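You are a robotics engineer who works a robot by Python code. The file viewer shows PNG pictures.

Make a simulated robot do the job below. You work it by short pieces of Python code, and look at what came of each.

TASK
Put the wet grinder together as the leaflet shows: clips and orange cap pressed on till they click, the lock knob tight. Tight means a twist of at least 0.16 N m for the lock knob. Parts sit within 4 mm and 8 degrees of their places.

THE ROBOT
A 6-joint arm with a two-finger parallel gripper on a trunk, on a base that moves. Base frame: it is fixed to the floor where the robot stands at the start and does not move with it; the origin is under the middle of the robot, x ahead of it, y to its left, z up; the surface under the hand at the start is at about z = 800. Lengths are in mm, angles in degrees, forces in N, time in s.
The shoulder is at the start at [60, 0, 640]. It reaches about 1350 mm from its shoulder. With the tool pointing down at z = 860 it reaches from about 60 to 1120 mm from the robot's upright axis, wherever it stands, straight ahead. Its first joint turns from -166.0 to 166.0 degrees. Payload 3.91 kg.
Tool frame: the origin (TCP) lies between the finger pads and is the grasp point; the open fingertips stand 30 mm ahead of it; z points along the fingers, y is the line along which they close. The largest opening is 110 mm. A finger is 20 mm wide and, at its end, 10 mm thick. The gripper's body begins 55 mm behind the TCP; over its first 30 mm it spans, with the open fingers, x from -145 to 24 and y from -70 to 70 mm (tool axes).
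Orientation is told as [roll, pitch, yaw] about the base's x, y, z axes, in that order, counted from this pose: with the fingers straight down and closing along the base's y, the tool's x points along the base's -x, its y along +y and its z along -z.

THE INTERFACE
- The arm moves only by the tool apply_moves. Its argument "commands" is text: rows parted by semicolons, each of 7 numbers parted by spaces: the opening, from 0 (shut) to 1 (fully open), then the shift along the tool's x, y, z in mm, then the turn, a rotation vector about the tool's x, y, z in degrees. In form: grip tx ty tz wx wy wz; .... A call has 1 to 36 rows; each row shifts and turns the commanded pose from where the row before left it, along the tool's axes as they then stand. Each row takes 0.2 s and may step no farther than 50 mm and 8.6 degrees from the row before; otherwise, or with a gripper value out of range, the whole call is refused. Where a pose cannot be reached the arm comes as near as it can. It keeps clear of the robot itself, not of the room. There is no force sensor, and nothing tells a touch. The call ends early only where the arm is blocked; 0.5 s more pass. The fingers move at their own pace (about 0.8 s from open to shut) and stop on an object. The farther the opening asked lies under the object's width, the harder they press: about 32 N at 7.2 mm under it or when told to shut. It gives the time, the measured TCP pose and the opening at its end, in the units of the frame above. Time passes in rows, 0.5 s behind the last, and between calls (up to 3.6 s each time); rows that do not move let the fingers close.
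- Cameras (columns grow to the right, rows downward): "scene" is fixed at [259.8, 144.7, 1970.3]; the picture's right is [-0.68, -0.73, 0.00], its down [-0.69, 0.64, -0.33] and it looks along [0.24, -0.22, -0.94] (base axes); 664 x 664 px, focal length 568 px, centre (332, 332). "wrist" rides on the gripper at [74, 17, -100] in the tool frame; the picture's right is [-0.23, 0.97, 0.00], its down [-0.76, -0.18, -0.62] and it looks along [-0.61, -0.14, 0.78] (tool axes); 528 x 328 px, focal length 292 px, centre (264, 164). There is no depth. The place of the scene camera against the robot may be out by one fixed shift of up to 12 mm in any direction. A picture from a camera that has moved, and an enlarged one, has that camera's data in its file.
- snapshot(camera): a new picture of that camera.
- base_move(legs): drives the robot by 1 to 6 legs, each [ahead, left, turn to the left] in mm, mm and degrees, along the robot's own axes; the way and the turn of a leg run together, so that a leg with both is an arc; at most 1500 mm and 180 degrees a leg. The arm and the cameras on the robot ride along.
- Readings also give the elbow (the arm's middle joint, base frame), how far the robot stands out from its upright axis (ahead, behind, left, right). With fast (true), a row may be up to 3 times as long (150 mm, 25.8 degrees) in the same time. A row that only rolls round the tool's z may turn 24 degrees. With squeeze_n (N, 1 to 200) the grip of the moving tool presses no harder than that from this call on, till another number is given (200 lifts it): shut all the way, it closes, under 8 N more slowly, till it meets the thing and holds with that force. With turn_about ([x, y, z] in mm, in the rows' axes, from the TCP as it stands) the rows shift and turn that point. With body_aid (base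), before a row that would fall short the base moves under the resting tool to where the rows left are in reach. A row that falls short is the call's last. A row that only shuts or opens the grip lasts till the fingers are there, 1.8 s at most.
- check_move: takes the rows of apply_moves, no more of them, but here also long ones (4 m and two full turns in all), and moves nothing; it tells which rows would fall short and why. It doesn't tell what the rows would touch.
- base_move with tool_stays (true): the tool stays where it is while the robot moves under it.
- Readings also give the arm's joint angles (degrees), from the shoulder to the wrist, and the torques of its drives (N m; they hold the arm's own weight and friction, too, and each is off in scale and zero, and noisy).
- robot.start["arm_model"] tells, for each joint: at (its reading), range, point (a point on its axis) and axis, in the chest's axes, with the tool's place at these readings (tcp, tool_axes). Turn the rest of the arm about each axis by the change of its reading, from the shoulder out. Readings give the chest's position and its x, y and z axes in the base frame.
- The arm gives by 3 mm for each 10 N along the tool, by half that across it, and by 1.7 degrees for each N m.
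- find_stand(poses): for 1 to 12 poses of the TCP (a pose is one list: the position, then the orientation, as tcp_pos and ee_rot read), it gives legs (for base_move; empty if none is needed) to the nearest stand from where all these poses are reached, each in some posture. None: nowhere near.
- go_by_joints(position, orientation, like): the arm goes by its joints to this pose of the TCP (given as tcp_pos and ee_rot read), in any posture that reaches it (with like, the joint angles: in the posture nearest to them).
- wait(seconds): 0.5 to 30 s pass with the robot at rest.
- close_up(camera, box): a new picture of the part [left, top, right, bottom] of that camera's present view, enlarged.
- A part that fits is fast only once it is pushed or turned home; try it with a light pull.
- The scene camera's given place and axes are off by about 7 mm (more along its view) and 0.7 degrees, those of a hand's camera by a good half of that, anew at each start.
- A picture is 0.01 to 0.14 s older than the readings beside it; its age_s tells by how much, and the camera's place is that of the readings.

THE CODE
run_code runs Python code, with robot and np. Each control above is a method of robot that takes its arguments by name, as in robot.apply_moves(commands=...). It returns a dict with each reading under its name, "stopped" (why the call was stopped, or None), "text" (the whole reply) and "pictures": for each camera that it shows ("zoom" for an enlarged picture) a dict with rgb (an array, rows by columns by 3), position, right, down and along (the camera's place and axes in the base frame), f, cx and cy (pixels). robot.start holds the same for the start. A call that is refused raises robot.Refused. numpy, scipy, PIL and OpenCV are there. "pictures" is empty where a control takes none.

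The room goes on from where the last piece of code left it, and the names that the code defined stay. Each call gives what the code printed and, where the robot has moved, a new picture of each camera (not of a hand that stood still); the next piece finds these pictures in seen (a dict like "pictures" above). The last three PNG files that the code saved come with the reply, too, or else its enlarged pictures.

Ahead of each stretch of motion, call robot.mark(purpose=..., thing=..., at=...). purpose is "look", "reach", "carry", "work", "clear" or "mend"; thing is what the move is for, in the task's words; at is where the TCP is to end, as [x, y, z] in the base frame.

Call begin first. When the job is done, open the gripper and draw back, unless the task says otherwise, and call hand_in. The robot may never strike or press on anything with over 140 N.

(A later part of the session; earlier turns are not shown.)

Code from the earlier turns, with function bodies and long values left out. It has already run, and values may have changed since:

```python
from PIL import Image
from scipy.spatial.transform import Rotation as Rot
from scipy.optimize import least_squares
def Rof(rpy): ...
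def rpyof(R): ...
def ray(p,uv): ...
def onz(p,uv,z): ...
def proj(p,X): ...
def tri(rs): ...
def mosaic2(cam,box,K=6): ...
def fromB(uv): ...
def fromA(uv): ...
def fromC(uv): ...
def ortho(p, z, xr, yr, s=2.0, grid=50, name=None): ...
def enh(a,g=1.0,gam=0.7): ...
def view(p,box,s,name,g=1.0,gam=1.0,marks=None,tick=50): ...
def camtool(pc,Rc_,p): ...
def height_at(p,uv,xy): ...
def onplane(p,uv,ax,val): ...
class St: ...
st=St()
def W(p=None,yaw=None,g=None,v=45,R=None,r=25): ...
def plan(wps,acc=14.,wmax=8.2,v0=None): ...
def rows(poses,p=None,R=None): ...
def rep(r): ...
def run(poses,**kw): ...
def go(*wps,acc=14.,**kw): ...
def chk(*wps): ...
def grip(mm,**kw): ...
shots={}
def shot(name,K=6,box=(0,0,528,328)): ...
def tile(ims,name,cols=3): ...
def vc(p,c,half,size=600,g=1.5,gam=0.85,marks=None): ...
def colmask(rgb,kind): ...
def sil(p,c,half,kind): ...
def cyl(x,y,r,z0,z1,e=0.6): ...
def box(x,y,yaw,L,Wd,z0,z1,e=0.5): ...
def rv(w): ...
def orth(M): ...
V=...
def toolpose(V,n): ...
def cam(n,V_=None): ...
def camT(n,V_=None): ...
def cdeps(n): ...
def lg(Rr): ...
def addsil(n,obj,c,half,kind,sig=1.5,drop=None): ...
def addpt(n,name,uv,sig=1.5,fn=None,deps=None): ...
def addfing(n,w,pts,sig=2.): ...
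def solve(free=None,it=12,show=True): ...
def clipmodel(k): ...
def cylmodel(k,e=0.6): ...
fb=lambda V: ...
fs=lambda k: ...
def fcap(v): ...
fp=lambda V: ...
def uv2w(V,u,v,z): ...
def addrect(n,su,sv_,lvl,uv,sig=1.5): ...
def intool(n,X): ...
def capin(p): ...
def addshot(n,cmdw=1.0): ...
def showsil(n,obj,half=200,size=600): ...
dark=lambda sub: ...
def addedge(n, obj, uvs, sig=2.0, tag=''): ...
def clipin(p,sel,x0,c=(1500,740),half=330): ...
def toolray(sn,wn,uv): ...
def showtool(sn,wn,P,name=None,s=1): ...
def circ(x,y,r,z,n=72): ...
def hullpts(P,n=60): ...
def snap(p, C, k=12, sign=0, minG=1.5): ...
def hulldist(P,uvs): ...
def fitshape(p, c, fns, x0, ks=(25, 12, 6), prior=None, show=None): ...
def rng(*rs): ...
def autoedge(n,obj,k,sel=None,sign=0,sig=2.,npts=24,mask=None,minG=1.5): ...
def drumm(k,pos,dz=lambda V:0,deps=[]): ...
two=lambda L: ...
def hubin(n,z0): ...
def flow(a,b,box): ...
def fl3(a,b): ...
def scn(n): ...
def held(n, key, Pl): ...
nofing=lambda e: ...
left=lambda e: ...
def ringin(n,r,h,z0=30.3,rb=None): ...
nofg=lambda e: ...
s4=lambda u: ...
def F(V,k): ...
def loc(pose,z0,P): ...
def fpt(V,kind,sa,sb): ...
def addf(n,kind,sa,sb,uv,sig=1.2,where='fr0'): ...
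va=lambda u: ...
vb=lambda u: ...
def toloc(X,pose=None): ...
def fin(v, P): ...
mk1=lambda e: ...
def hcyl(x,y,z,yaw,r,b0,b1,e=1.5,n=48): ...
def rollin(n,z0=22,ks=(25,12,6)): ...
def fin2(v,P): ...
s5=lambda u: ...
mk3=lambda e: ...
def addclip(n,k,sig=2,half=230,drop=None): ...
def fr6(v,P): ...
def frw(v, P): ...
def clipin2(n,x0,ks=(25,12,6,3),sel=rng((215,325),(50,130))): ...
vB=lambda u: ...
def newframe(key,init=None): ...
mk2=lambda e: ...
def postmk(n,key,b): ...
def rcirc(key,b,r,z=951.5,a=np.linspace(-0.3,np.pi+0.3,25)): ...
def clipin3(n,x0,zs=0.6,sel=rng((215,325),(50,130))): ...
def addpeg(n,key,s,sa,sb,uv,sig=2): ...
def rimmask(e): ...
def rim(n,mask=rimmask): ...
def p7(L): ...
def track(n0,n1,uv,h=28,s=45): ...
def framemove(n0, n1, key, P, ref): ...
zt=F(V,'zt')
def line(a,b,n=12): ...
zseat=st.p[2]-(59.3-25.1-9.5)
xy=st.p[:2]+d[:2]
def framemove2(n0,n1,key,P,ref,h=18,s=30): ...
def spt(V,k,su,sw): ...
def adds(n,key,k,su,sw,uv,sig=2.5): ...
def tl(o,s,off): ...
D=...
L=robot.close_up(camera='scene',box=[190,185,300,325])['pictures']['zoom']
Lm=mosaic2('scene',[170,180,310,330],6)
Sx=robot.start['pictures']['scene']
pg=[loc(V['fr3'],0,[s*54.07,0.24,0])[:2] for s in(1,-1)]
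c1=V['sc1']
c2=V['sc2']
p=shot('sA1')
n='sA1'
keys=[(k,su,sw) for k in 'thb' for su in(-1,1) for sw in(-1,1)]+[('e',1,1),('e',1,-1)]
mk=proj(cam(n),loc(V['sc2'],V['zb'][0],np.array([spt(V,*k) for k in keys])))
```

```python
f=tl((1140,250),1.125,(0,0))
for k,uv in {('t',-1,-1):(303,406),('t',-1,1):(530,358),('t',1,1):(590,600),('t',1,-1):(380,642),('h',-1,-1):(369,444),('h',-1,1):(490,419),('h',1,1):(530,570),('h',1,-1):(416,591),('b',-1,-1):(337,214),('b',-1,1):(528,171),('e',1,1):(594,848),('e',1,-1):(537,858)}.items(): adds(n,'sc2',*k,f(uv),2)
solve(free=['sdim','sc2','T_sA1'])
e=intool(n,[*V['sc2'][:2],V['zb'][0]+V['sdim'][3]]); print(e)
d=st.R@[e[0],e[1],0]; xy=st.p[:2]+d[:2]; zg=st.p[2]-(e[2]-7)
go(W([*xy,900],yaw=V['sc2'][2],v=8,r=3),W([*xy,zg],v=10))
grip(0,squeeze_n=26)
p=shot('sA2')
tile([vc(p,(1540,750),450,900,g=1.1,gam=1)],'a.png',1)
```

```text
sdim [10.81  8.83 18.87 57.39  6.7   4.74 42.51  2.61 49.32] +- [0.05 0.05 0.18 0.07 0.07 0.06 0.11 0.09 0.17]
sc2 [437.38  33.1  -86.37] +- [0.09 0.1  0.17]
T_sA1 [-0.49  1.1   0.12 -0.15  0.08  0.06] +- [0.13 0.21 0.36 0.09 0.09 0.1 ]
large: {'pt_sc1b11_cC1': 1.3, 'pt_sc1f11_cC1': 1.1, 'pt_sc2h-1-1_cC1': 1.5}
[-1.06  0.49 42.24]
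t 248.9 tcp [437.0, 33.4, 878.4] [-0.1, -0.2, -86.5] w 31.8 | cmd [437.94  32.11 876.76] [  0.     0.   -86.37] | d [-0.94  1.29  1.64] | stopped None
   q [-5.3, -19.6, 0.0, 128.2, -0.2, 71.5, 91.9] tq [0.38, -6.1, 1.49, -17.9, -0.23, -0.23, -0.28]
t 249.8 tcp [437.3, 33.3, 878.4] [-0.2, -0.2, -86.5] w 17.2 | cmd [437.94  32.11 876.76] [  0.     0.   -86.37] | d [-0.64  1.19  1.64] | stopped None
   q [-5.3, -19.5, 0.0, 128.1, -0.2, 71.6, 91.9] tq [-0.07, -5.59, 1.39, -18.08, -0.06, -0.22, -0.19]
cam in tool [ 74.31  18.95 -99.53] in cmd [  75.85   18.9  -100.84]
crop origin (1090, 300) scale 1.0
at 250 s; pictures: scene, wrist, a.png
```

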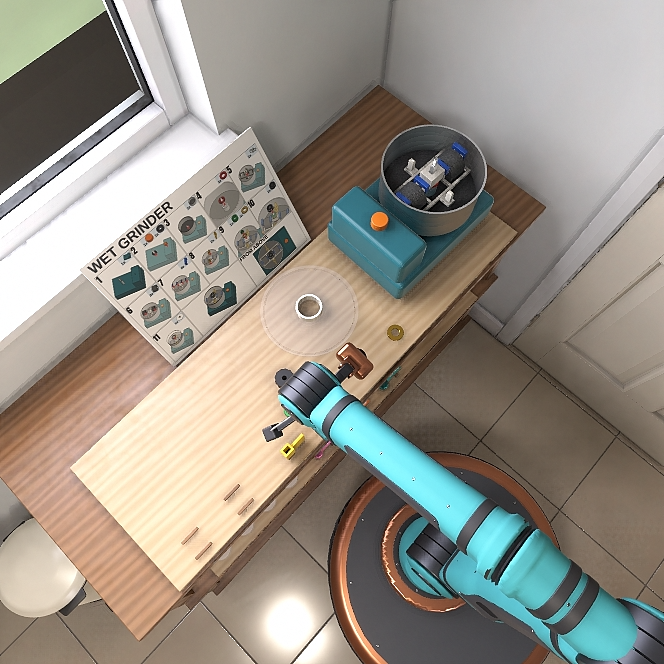

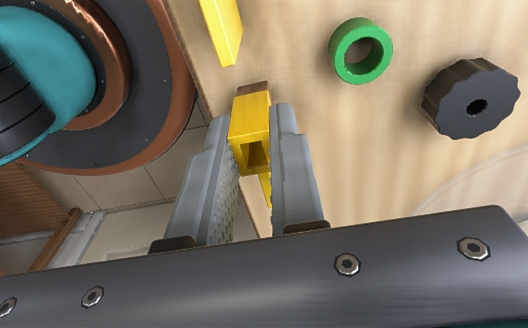

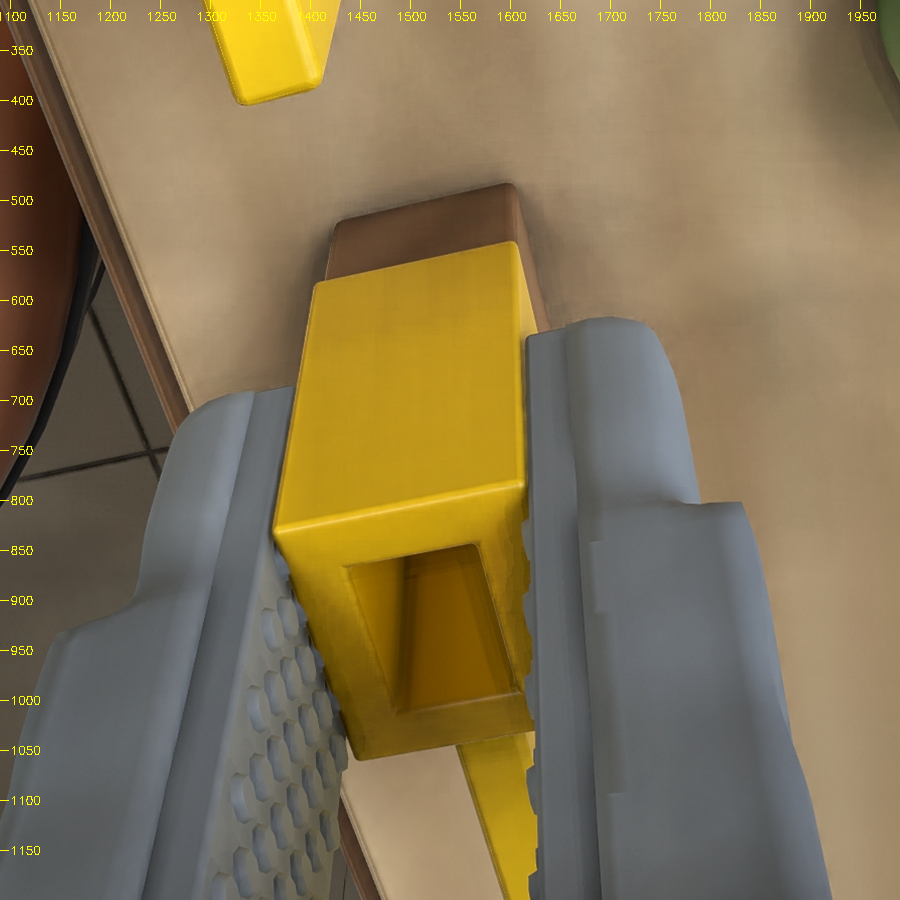

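```python
yaw=1.5; xy=pg[0].copy()
robot.mark(purpose='carry',thing='yellow scraper',at=[float(xy[0]),float(xy[1]),989.5])
p0=st.p.copy()
go(W([p0[0],p0[1],915],v=20,r=8),W([p0[0],p0[1],975],r=45),W([600,-230,1095],yaw=-32,r=80),W([xy[0],xy[1],1092],yaw=yaw,r=18),W([xy[0],xy[1],1026],v=20))
p=shot('sA3'); n='sA3'; addshot(n,0.4)
def pegmk(n,key,s): return proj(cam(n),loc(V[key],V[key][3],[(s*V['peg'][0]+sa*6,sb*4+V['peg'][4],V['peg'][3]) for sa in(-1,1) for sb in(-1,1)]))
mk=np.concatenate([pegmk(n,'fr3',1),proj(cam(n),loc(V['fr3'],V['fr3'][3],[fpt(V,'bt',sa,sb) for sa in(-1,1) for sb in(-1,1)]))])
view(p,(0,0,3168,1968),0.5,'a.png',1.2,0.9,marks=mk,tick=200)
```

```text
t 255.3 tcp [686.6, -469.3, 1027.4] [0.0, 0.1, 1.4] w 17.2 | cmd [ 686.27 -469.68 1026.  ] [0.  0.  1.5] | d [0.33 0.38 1.4 ] | stopped None
   q [36.8, 18.3, 0.0, 71.5, -0.1, 90.1, -38.2] tq [1.48, -43.54, 1.42, -17.54, 0.1, -0.25, -0.31]
cam in tool [ 72.95  18.18 -99.87] in cmd [  72.4    18.68 -101.4 ]
at 255 s; pictures: scene, wrist, a.png
```

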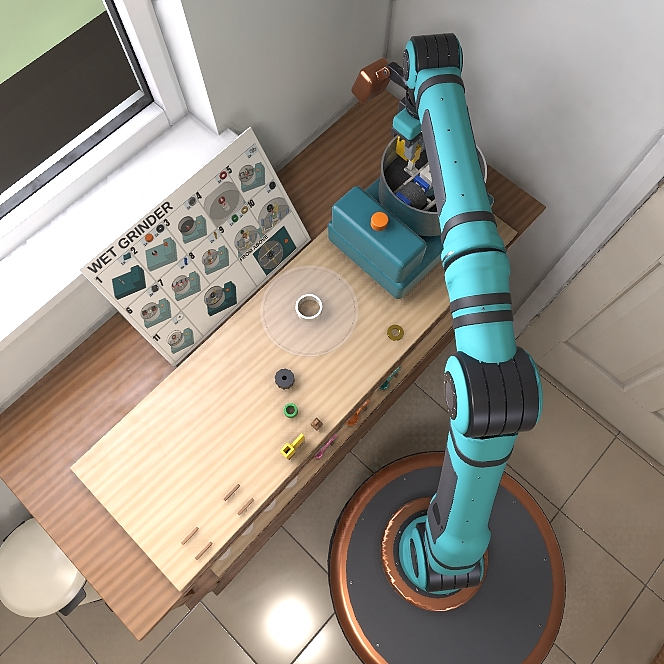

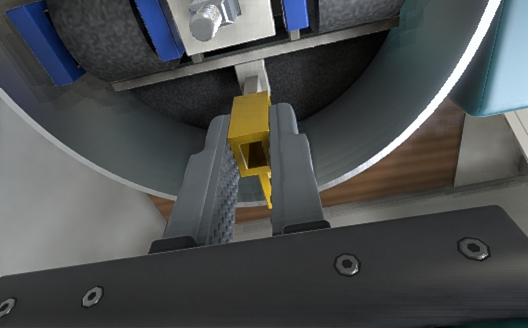

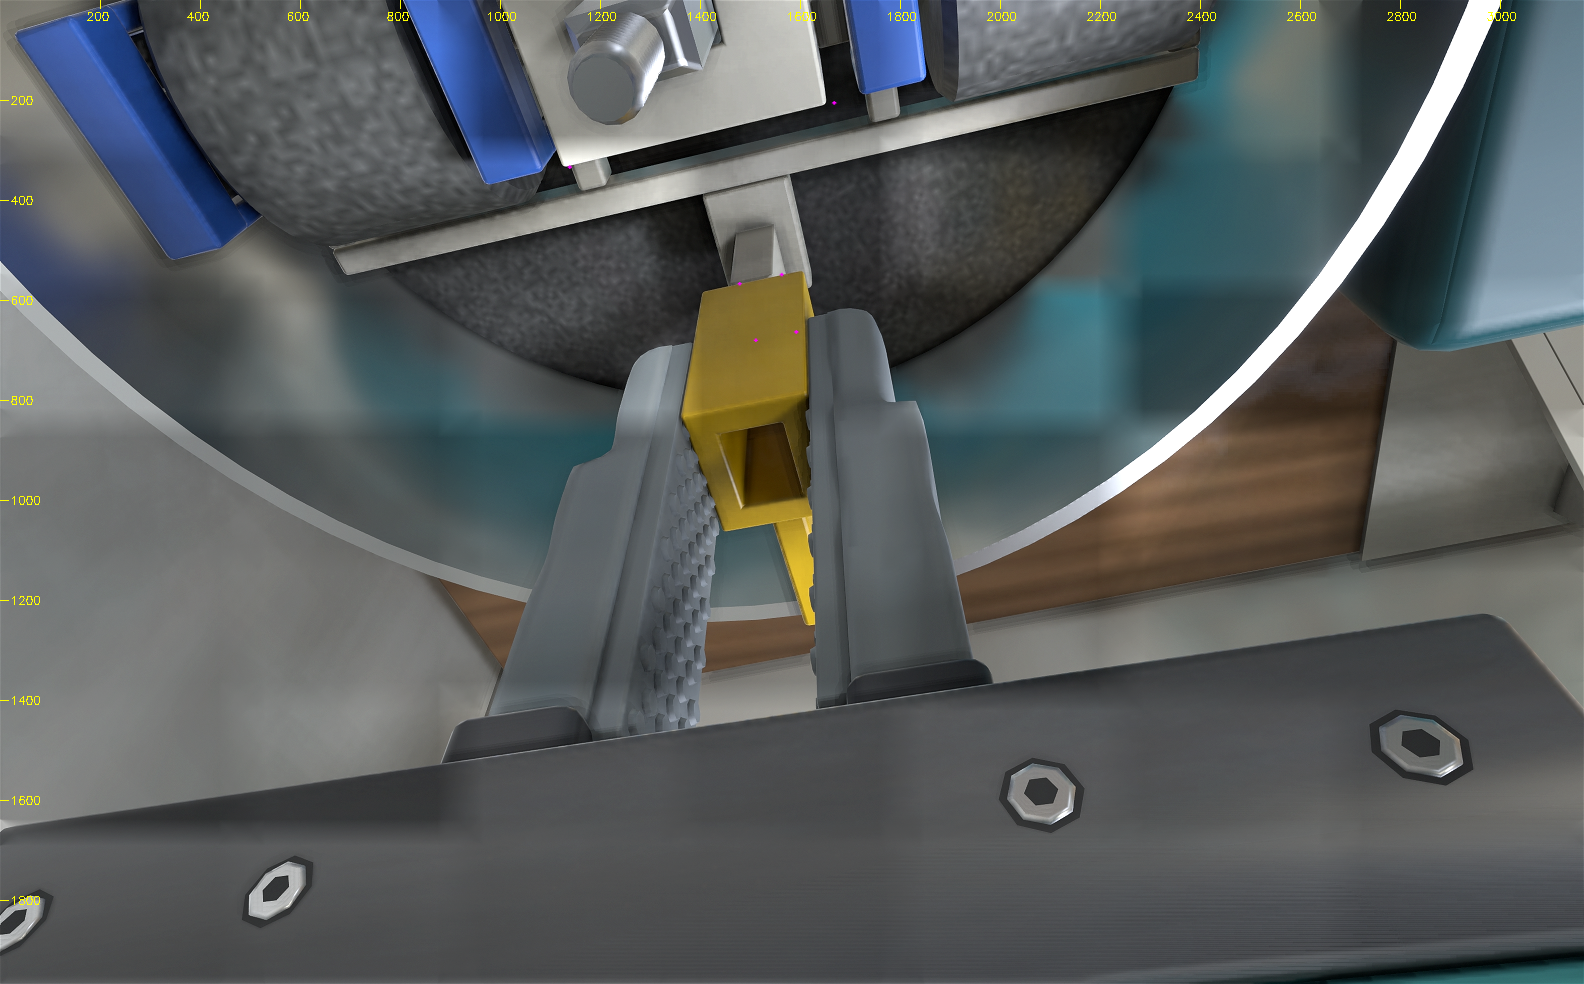

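```python
n='sA3';p=shots[n]
E=rim(n,lambda e:(e[:,1]<1200)&((e[:,0]<1000)|(e[:,0]>2000))); solve(free=['T_'+n])
tile([vc(p,(1515,500),130,520,g=1.3),vc(p,(1500,920),160,520,g=1.3),vc(p,(1140,300),70,520,g=1.1),vc(p,(1640,190),70,520,g=1.1),vc(p,(700,520),70,520,g=1.3),vc(p,(2370,130),70,520,g=1.3)],'a.png',3)
```

```text
T_sA3 [ 0.11 -0.74 -0.42 -0.14  0.05 -0.07] +- [0.3  0.23 0.15 0.1  0.1  0.11]
large: {'pose_sA3': 1.1}
crop origin (1385, 370) scale 2.0
crop origin (1340, 760) scale 1.625
crop origin (1070, 230) scale 3.7142857142857144
crop origin (1570, 120) scale 3.7142857142857144
crop origin (630, 450) scale 3.7142857142857144
crop origin (2300, 60) scale 3.7142857142857144
at 255 s; pictures: a.png
```

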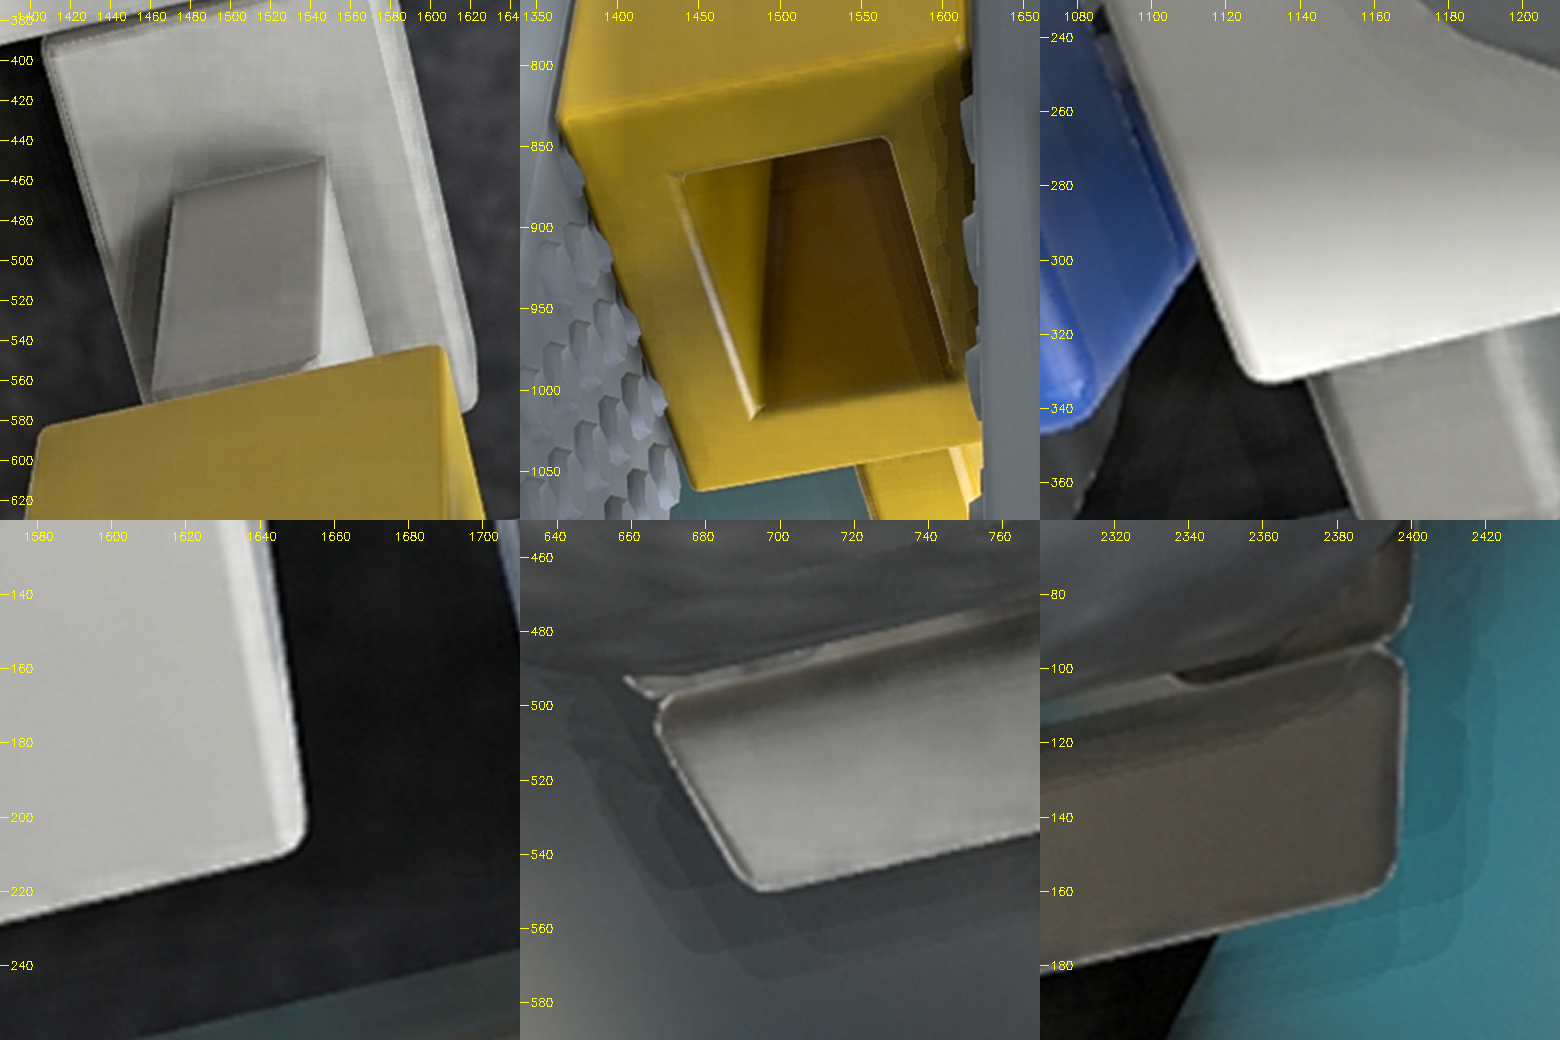

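```python
def fitframe(n,pairs,key='fr3'):
    # 6-dof frame fit in the world; pairs: (local point, uv)
    P=np.array([a for a,b in pairs],float); U=np.array([b for a,b in pairs],float); c0=np.array([0,0,40.])
    def X(v,P): return loc([V[key][0]+v[0],V[key][1]+v[1],V[key][2]+v[5]],V[key][3]+v[2],(np.asarray(P,float)-c0)@Rot.from_rotvec([v[3],v[4],0],degrees=True).as_matrix().T+c0)
    r=least_squares(lambda v:np.r_[((proj(cam(n),X(v,P))-U)/1.5).ravel(),v[:2]/1.0,v[2]/0.7,v[3:5]/1.5],np.zeros(6),loss='soft_l1')
    print('frame shift/tilt',r.x,'res',np.abs(r.fun).max().round(1)); return lambda P:X(r.x,P)
def scrin(n,pairs,z0):
    # scraper in the tool frame: u = -x, w = +y, up = -z ; returns hole centre at top and at the bottom
    def X(v,P):
        P=np.asarray(P,float); Q=np.stack([-P[...,0],P[...,1],V['sdim'][3]-P[...,2]],-1)
        return Q@Rot.from_rotvec(v[3:],degrees=True).as_matrix().T+v[:3]
    P=np.array([spt(V,*k) for k in pairs]); U=np.array(list(pairs.values()),float)
    r=least_squares(lambda v:np.r_[((proj(camT(n),X(v,P))-U)/1.5).ravel(),(v[2]-z0)/1.0,v[3]/0.5,v[4]/2,v[5]/0.7],[0,0,z0,0,0,0],loss='soft_l1')
    b=X(r.x,[0,0,V['sdim'][2]]); print('scraper top',r.x,'bottom',b,'res',np.abs(r.fun).max().round(1)); return r.x,b
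zr=F(V,'zr'); pa,pb,pz=V['peg'][0],V['peg'][4],V['peg'][3]
Xf=fitframe(n,[((15.8,-19.75,zt),(1126,334)),((15.8,19.75,zt),(1653,209)),((38.67,-88.75,zr),(691,552)),((38.67,88.75,zr),(2396,159)),((pa-6,pb-4,zr),(1471,467)),((pa-6,pb+4,zr),(1547,448)),((pa-6,pb+4,pz),(1545,547))])
sk={('t',-1,-1):(1363,831),('t',-1,1):(1614,786),('t',1,-1):(1446,1063),('h',-1,-1):(1436,868),('h',-1,1):(1566,844),('h',1,-1):(1485,1014),('h',1,1):(1610,992),('b',-1,-1):(1404,584),('b',-1,1):(1608,541)}
v,b=scrin(n,sk,8)
pt=intool(n,Xf([pa,pb,pz+2.9])); pf=intool(n,Xf([pa,pb,zr])); print('peg top',pt,'foot',pf)
```

```text
frame shift/tilt [ 0.23 -2.07 -1.41 -0.74 -0.14 -0.42] res 2.5
scraper top [-0.34  0.21  6.99  0.11  0.51  0.41] bottom [-0.    0.15 45.5 ] res 1.5
peg top [-0.15 -1.66 54.7 ] foot [-0.25 -1.96 83.31]
at 255 s; pictures: none, as the robot has not moved
```

```python
z0=st.p[2]; zseat=z0-(pf[2]-b[2]); d=st.R@[pt[0]-b[0],-1.7,0]; xy=st.p[:2]+d[:2]; print(zseat)
go(W([*xy,z0-5],v=3,r=1),W([*xy,z0-17],v=4))
p=shot('sA4')
view(p,(900,100,2100,1200),0.8,'a.png',1.3,0.85,tick=100)
```

```text
988.1955241265139
t 256.7 tcp [686.3, -469.3, 1010.0] [-0.1, 0.2, 1.4] w 17.2 | cmd [ 686.46 -471.37 1009.  ] [0.  0.  1.5] | d [-0.16  2.07  1.  ] | stopped None
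   q [36.9, 18.3, 0.0, 73.3, -0.1, 88.3, -38.2] tq [0.26, -43.33, 1.07, -18.92, 0.1, -0.32, -0.26]
cam in tool [  72.64   17.7  -101.08] in cmd [  72.36   20.07 -102.3 ]
at 257 s; pictures: scene, wrist, a.png
```

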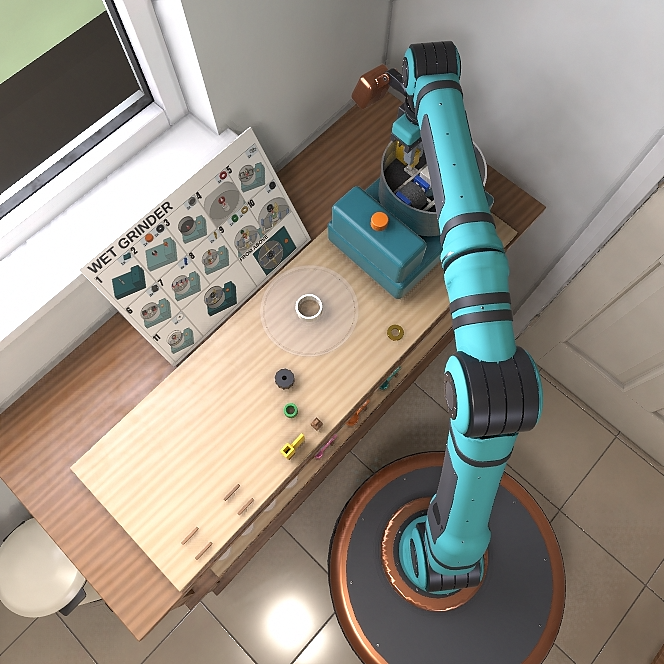

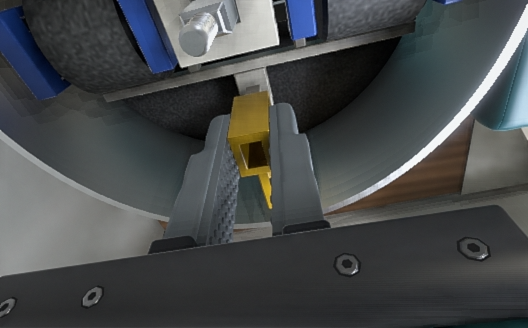

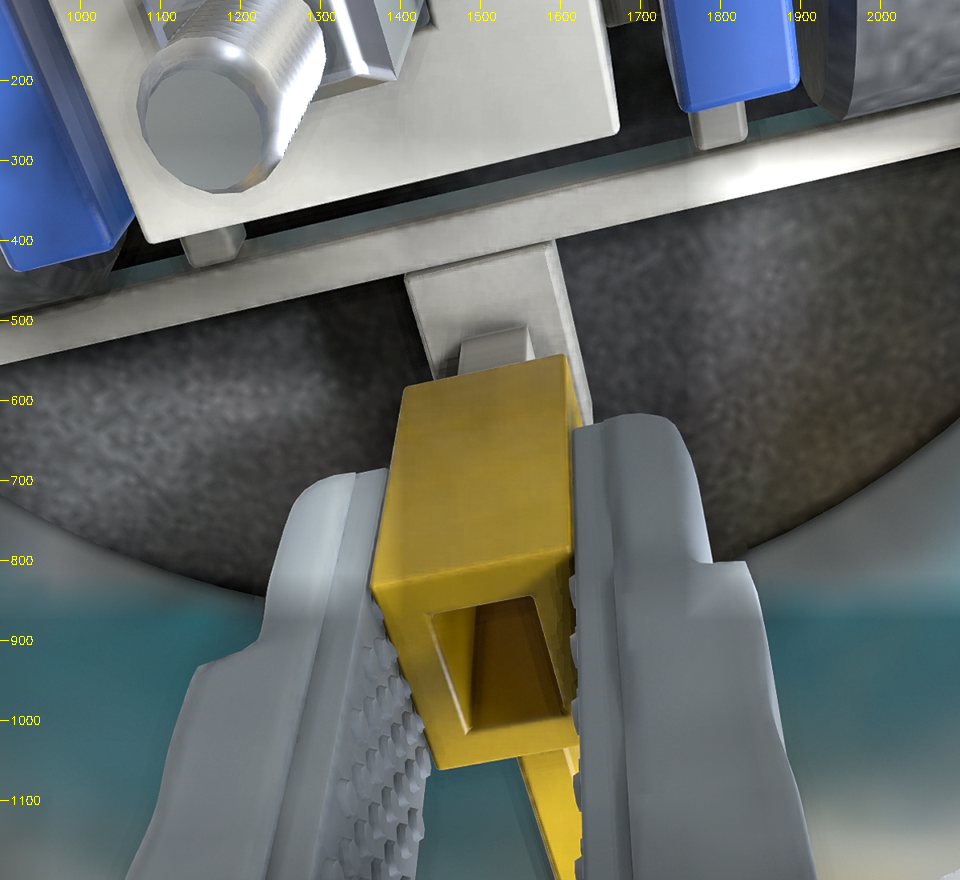

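```python
go(W([*xy,zseat-1.5],v=6))
p=shot('sA5'); n='sA5'
addshot(n,0.1); E=rim(n,lambda e:(e[:,1]<1250)&((e[:,0]<1000)|(e[:,0]>2000))); solve(free=['T_'+n]); print(toolpose(V,n)[0])
view(p,(900,100,2100,1200),0.8,'a.png',1.3,0.85,tick=100)
```

```text
t 257.8 tcp [686.3, -469.5, 989.8] [-0.1, 0.1, 1.4] w 17.2 | cmd [ 686.46 -471.37  986.7 ] [0.  0.  1.5] | d [-0.16  1.87  3.1 ] | stopped None
   q [36.9, 18.1, 0.0, 75.7, -0.1, 86.0, -38.2] tq [0.11, -40.78, 1.27, -16.67, 0.23, -0.26, -0.32]
cam in tool [  73.77   17.13 -100.4 ] in cmd [  73.68   19.31 -103.6 ]
no edge sA5 dsro
no edge sA5 dsro
T_sA5 [-0.6   0.66  0.84 -0.22  0.15 -0.08] +- [0.56 0.52 0.45 0.12 0.12 0.13]
large: {'pose_sA5': 1.1}
[ 685.86 -470.71  987.54]
at 258 s; pictures: scene, wrist, a.png
```

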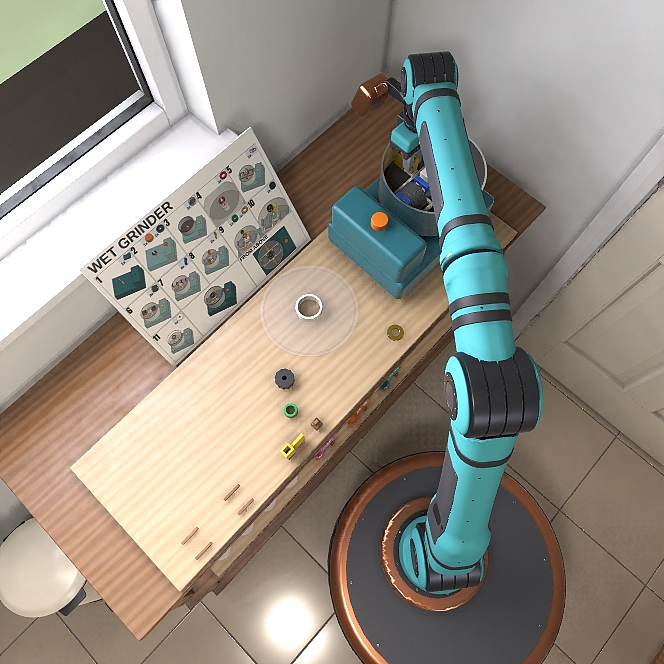

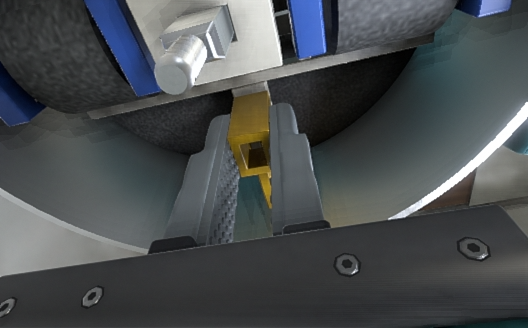

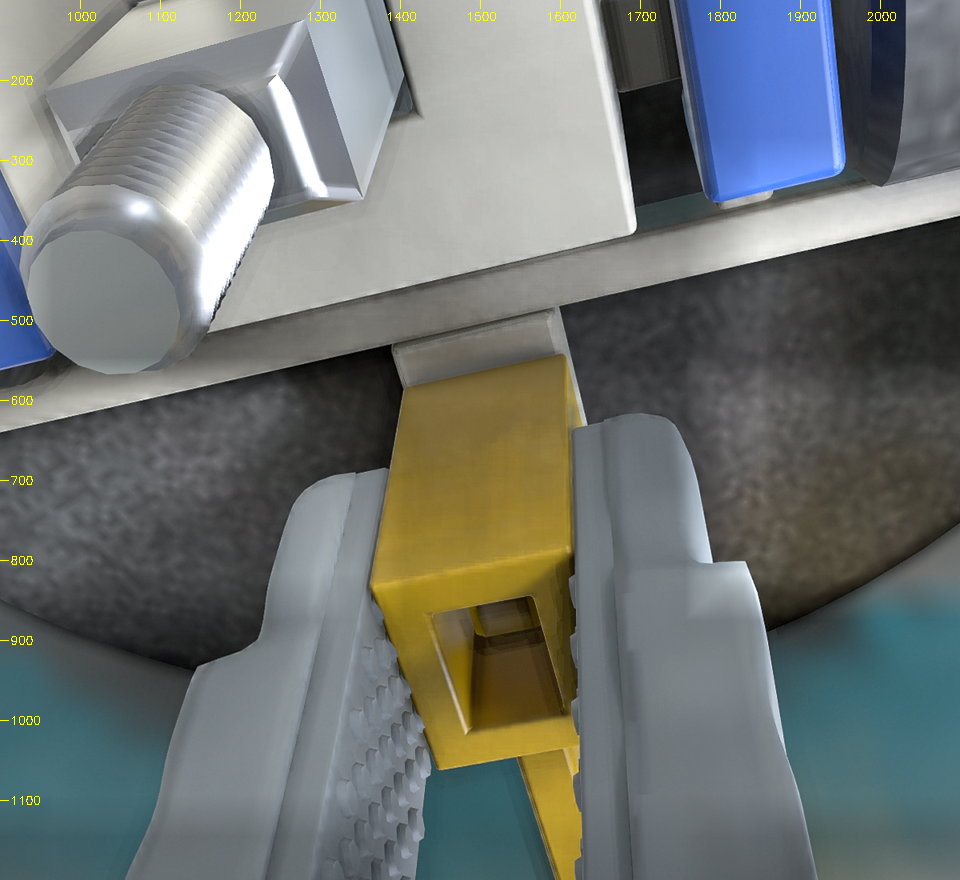

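```python
robot.mark(purpose='clear',thing='yellow scraper',at=[float(xy[0]),float(xy[1]),1075.])
grip(31)
c1=V['sc1'].copy()
robot.mark(purpose='reach',thing='yellow scraper',at=[float(c1[0]),float(c1[1]),877.])
go(W([*xy,1030],v=18,r=5),W([*xy,1080],r=25),W([560,-170,1070],yaw=-45,r=80),W([c1[0],c1[1],975],yaw=c1[2],r=40),W([c1[0],c1[1],912]))
p=shot('sB1'); n='sB1'; addshot(n,0.5)
mk=proj(cam(n),loc(V['sc1'],V['zb'][0],np.array([spt(V,*k) for k in keys])))
tile([vc(p,(1540,650),400,900,g=1.1,gam=1,marks=mk)],'a.png',1)
shots['S12']=mosaic2('scene',[375,120,495,240],6)
view(shots['S12'],(0,0,720,720),1.2,'b.png',1.2,0.9,tick=100)
```

```text
t 258.4 tcp [686.3, -468.4, 987.4] [0.0, 0.2, 1.4] w 31.1 | cmd [ 686.46 -471.37  986.7 ] [0.  0.  1.5] | d [-0.16  2.97  0.7 ] | stopped None
   q [36.9, 18.2, 0.0, 75.8, -0.1, 85.9, -38.3] tq [1.01, -44.15, 1.33, -17.67, 0.21, -0.38, -0.35]
t 264.1 tcp [432.9, 115.7, 911.0] [-0.2, 0.0, -85.9] w 31.1 | cmd [431.93 112.82 912.  ] [  0.     0.   -86.03] | d [ 0.97  2.88 -1.  ] | stopped None
   q [-17.2, -19.2, 0.0, 124.3, 0.0, 74.9, 103.1] tq [1.04, -6.35, 1.16, -18.41, -0.21, -0.03, -0.42]
cam in tool [  72.86   16.8  -100.96] in cmd [ 75.7   18.15 -99.9 ]
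crop origin (1140, 250) scale 1.125
at 264 s; pictures: scene, wrist, a.png, b.png
```

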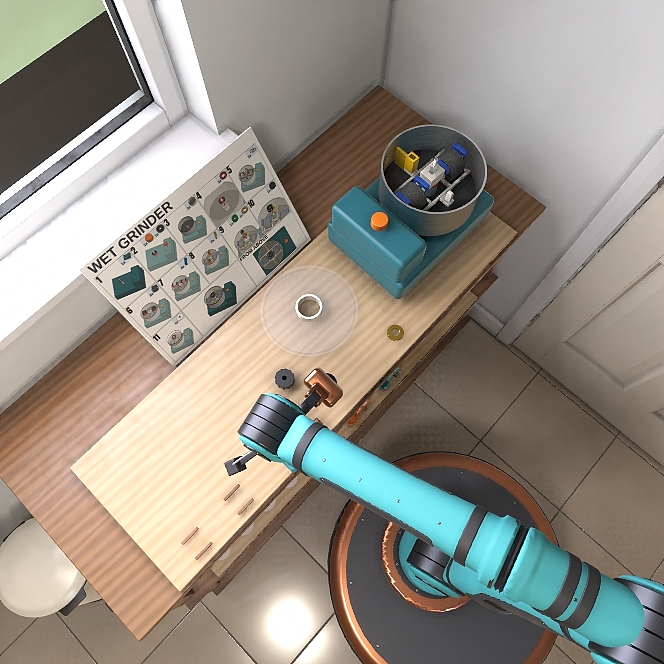

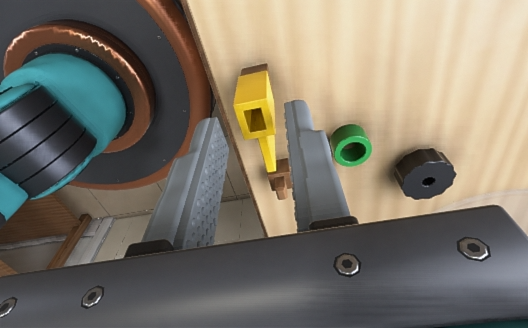

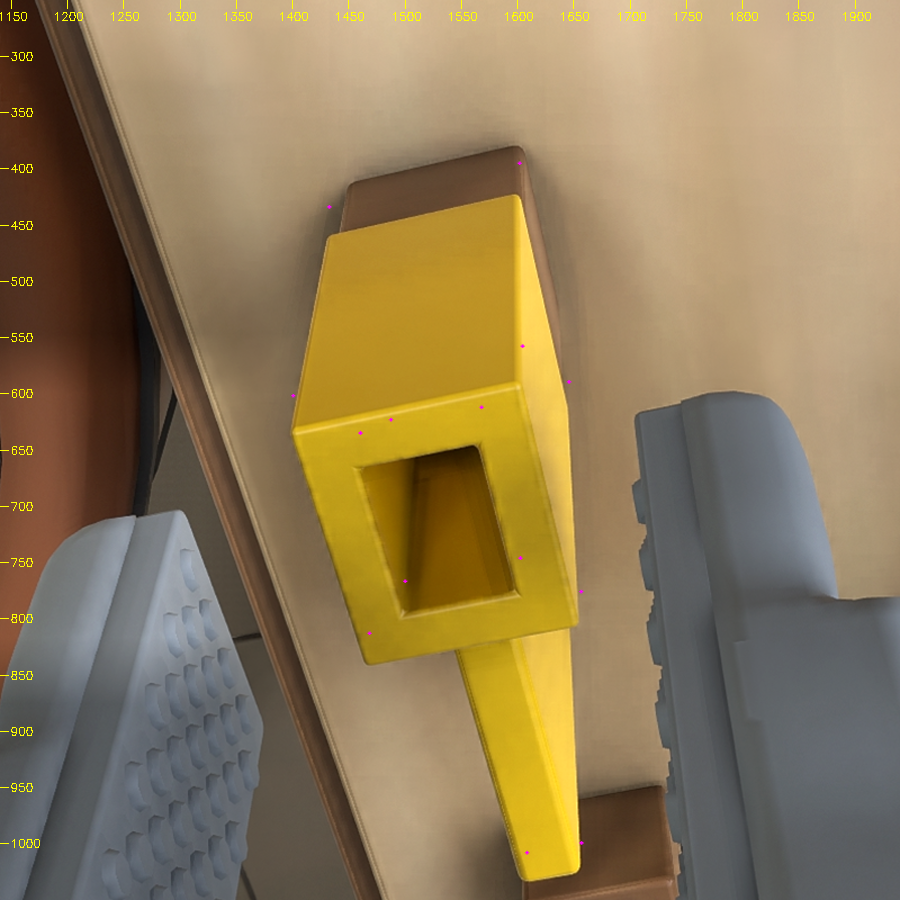

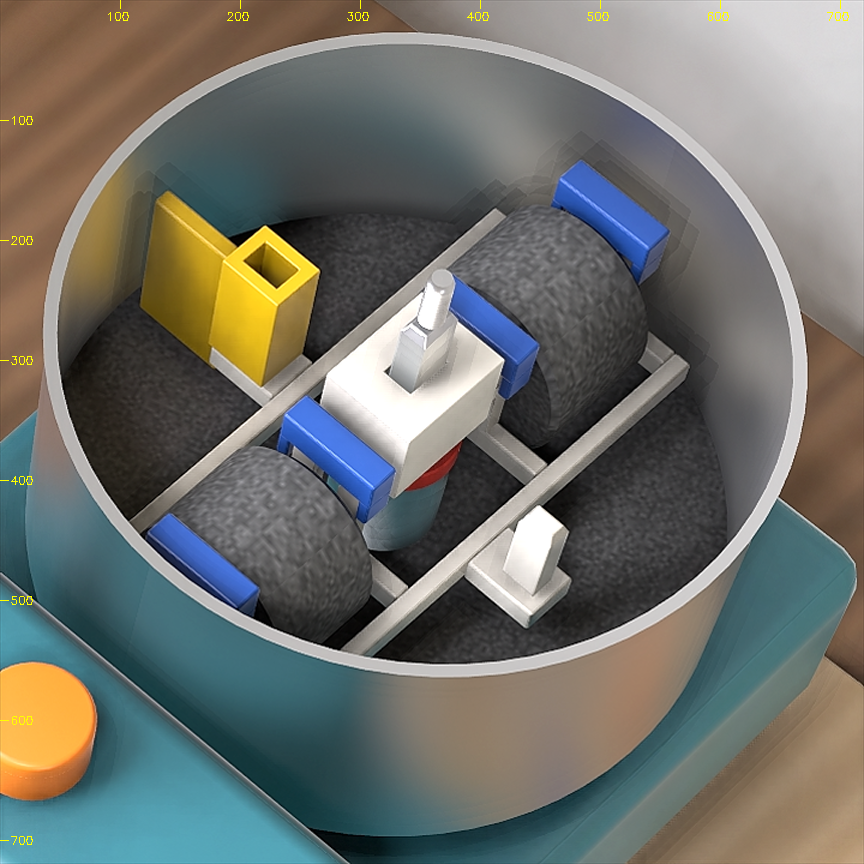

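```python
for k,uv in {('t',-1,-1):(292,430),('t',-1,1):(521,383),('t',1,1):(578,625),('t',1,-1):(366,665),('h',-1,-1):(356,467),('h',-1,1):(478,444),('h',1,1):(518,594),('h',1,-1):(404,615),('b',-1,-1):(328,236),('b',-1,1):(519,194),('e',1,1):(580,873),('e',1,-1):(522,882)}.items(): adds(n,'sc1',*k,f(uv),2)
solve(free=['sdim','sc1','T_sB1'])
e=intool(n,[*V['sc1'][:2],V['zb'][0]+V['sdim'][3]]); print(e)
d=st.R@[0.8*e[0],0.8*e[1],0]; xy=st.p[:2]+d[:2]; zg=st.p[2]-(e[2]-7)
go(W([*xy,900],yaw=V['sc1'][2],v=8,r=3),W([*xy,zg],v=10))
grip(0,squeeze_n=26)
p=shot('sB2')
assert 16<st.last['gripper_width']<18.5
tile([vc(p,(1540,750),450,600,g=1.1,gam=1)],'b.png',1)
yaw=-178.5; xy=pg[1]+[0,-0.8]
robot.mark(purpose='carry',thing='yellow scraper',at=[float(xy[0]),float(xy[1]),989.])
p0=st.p.copy()
go(W([p0[0],p0[1],915],v=20,r=8),W([p0[0],p0[1],975],r=45),W([520,-220,1092],yaw=-145,r=80),W([xy[0],xy[1],1090],yaw=yaw,r=18),W([xy[0],xy[1],1026],v=20))
p=shot('sB3'); n='sB3'; addshot(n,0.4)
mk=np.concatenate([pegmk(n,'fr3',-1),proj(cam(n),loc(V['fr3'],V['fr3'][3],[fpt(V,'bt',sa,sb) for sa in(-1,1) for sb in(-1,1)]))])
view(p,(0,0,3168,1968),0.5,'a.png',1.2,0.9,marks=mk,tick=200)
```

```text
sdim [10.81  8.83 18.85 57.39  6.73  4.73 42.54  2.67 49.29] +- [0.04 0.04 0.18 0.07 0.06 0.05 0.12 0.08 0.18]
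sc1 [431.93 112.81 -86.13] +- [0.07 0.07 0.14]
T_sB1 [ 0.6   2.09 -1.51  0.04  0.09  0.06] +- [0.12 0.21 0.35 0.09 0.09 0.09]
large: {'pt_sc1b11_cC1': 1.3, 'pt_sc1f11_cC1': 1.2, 'pt_sc2h-1-1_cC1': 1.5, 'pose_sB1': 1.1}
[-2.09 -0.69 40.61]
t 265.5 tcp [431.8, 111.5, 877.2] [-0.3, 0.0, -85.9] w 31.1 | cmd [431.5  111.12 878.39] [  0.     0.   -86.13] | d [ 0.3   0.38 -1.19] | stopped None
   q [-16.8, -18.7, 0.0, 127.5, 0.0, 71.3, 102.7] tq [1.11, -7.31, 1.0, -17.48, -0.19, -0.08, -0.4]
t 266.4 tcp [432.1, 111.8, 877.1] [-0.4, 0.1, -85.9] w 17.2 | cmd [431.5  111.12 878.39] [  0.     0.   -86.13] | d [ 0.6   0.68 -1.29] | stopped None
   q [-16.8, -18.6, 0.0, 127.4, 0.1, 71.4, 102.7] tq [-0.06, -6.83, 1.64, -17.45, -0.24, -0.16, -0.26]
cam in tool [  73.75   16.3  -100.19] in cmd [ 74.28  17.36 -98.91]
crop origin (1090, 300) scale 0.6666666666666666
t 272.1 tcp [577.9, -472.1, 1026.6] [0.1, -0.1, -178.4] w 17.0 | cmd [ 578.16 -473.24 1026.  ] [   0.     0.  -178.5] | d [-0.26  1.14  0.6 ] | stopped None
   q [42.3, 10.0, 0.0, 82.9, -0.1, 86.8, 136.0] tq [0.19, -34.97, 0.76, -17.75, -0.01, -0.07, -0.25]
cam in tool [ 73.79  16.75 -99.8 ] in cmd [  73.76   15.29 -100.3 ]
at 272 s; pictures: scene, wrist, b.png, a.png
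```

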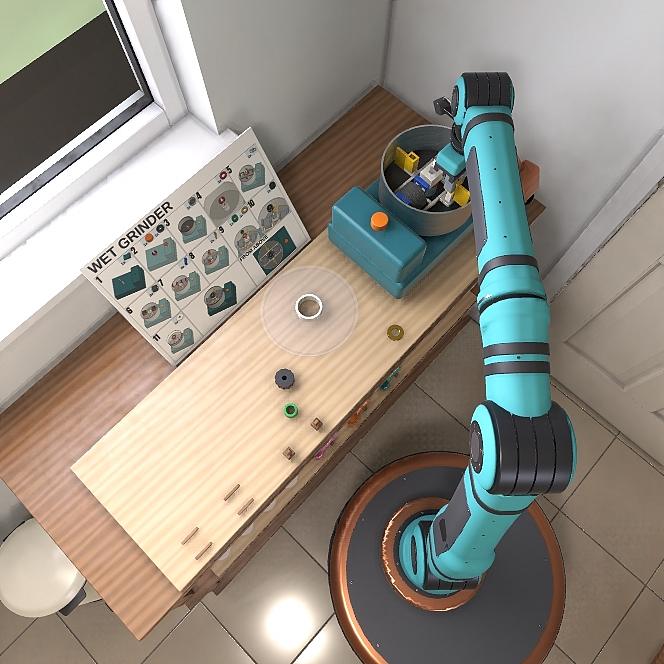

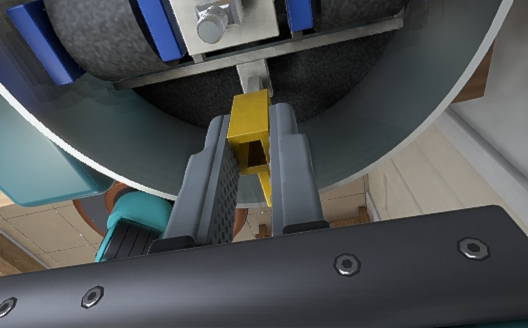

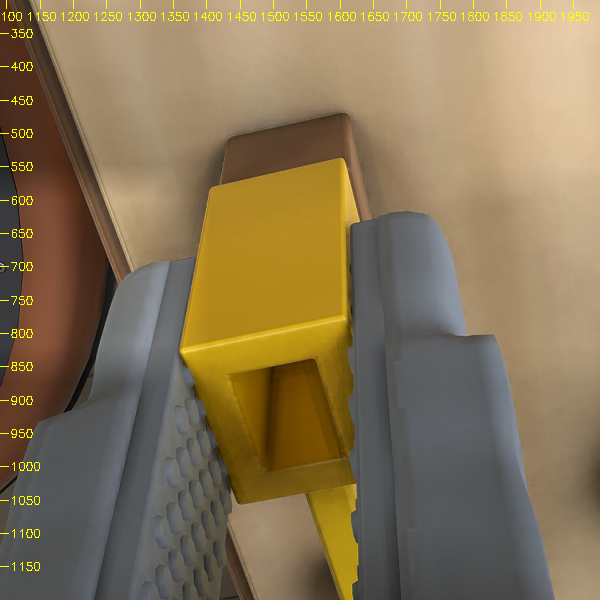

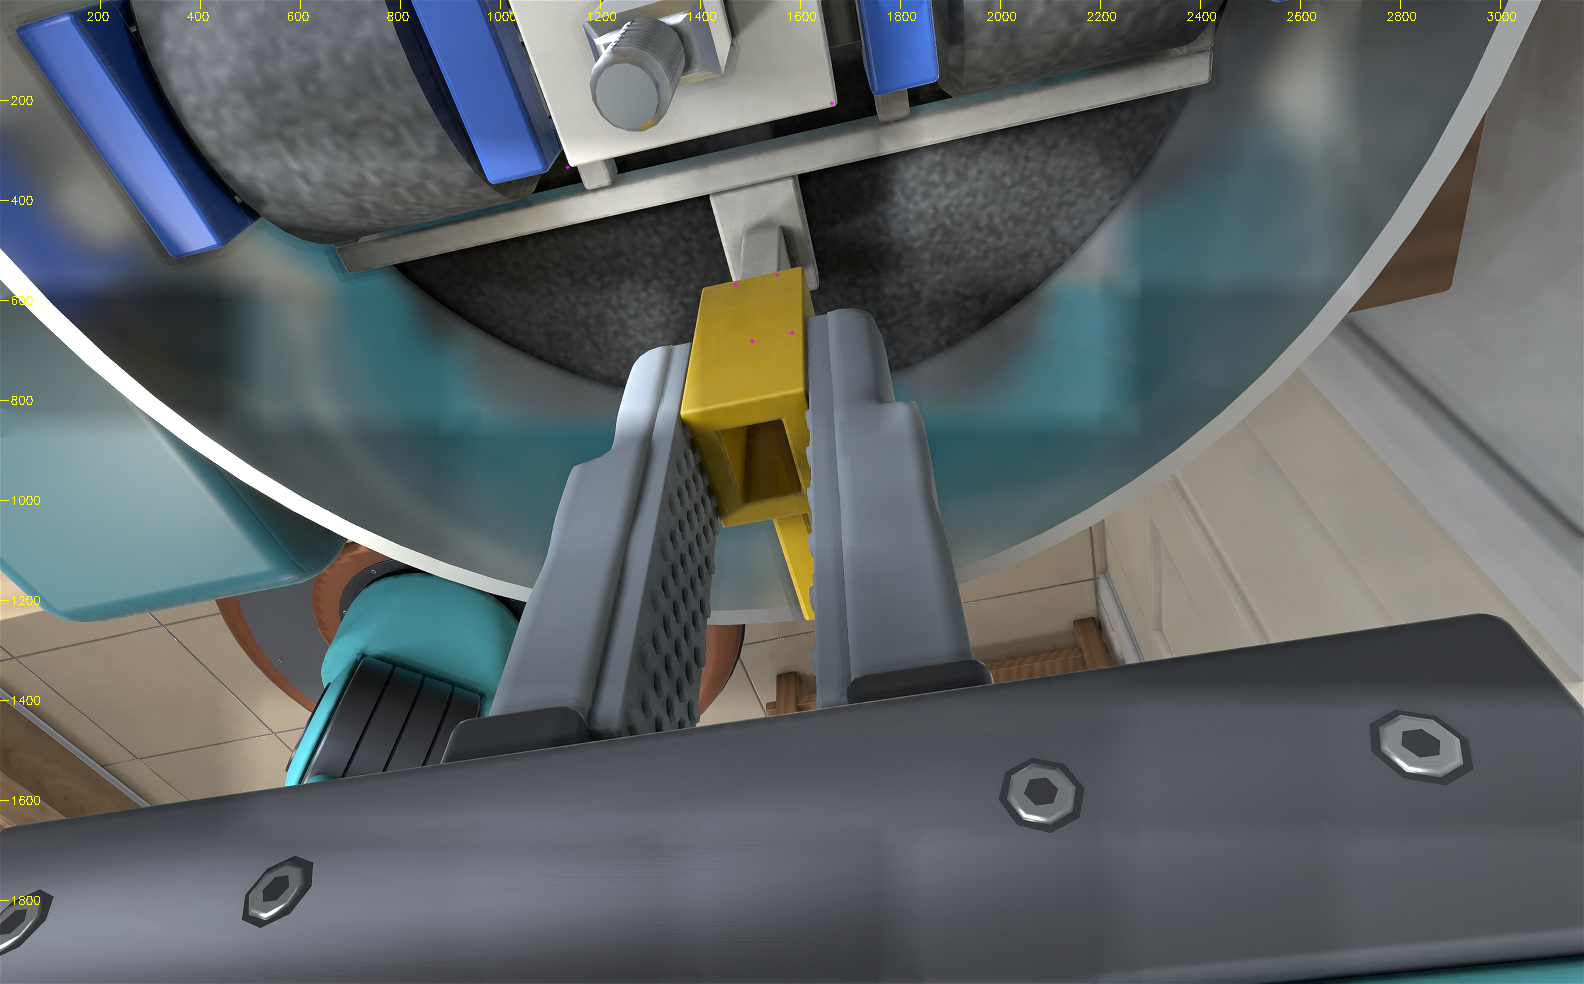

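```python
n='sB3';p=shots[n]; solve(free=['T_'+n])
src=[((15.8,-19.75,zt),(1126,334)),((15.8,19.75,zt),(1653,209)),((38.67,-88.75,zr),(691,552)),((38.67,88.75,zr),(2396,159)),((pa-6,pb-4,zr),(1471,467)),((pa-6,pb+4,zr),(1547,448))]
pairs=[]
for P_,uv in src:
    q,sc=track('sA3',n,np.array(uv,float),20,40); print(uv,q.round(1),round(sc,2)); 
    pairs.append(((-P_[0],-P_[1]+(2*pb if abs(P_[1])<6 else 0),P_[2]),q))
sk2={}
for k,uv in sk.items():
    q,sc=track('sA3',n,np.array(uv,float),14,16); print(k,(q-uv).round(1),round(sc,2)); sk2[k]=q
tile([vc(p,(1515,500),130,600,g=1.3,marks=np.array([q for _,q in pairs]+list(sk2.values()))),vc(p,(1500,920),160,600,g=1.3,marks=np.array(list(sk2.values()))),vc(p,(700,520),70,600,g=1.3,marks=np.array([q for _,q in pairs]))],'a.png',3)
```

```text
T_sB3 [-0.58  0.92  0.1  -0.08  0.    0.08] +- [0.47 0.49 0.55 0.11 0.11 0.11]
large: {}
(1126, 334) [1139.1  333.9] 0.96
(1653, 209) [1675.2  211.3] 0.96
(691, 552) [727.4 532.1] 0.61
(2396, 159) [2436.   184.4] 0.77
(1471, 467) [1511.  450.] 0.67
(1547, 448) [1587.   465.5] 0.82
('t', -1, -1) [-2.9 -4.5] 0.89
('t', -1, 1) [-4.8 -6.2] 0.82
('t', 1, -1) [11.3 -9.4] 0.48
('h', -1, -1) [-4.5 -4.7] 0.43
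('h', -1, 1) [-1.8 -7. ] 0.91
('h', 1, -1) [ -4.7 -16. ] 0.78
('h', 1, 1) [-16.   -5.5] 0.76
('b', -1, -1) [ 0.2 -7.8] 0.97
('b', -1, 1) [10. 16.] 0.71
crop origin (1385, 370) scale 2.3076923076923075
crop origin (1340, 760) scale 1.875
crop origin (630, 450) scale 4.285714285714286
at 272 s; pictures: a.png
```

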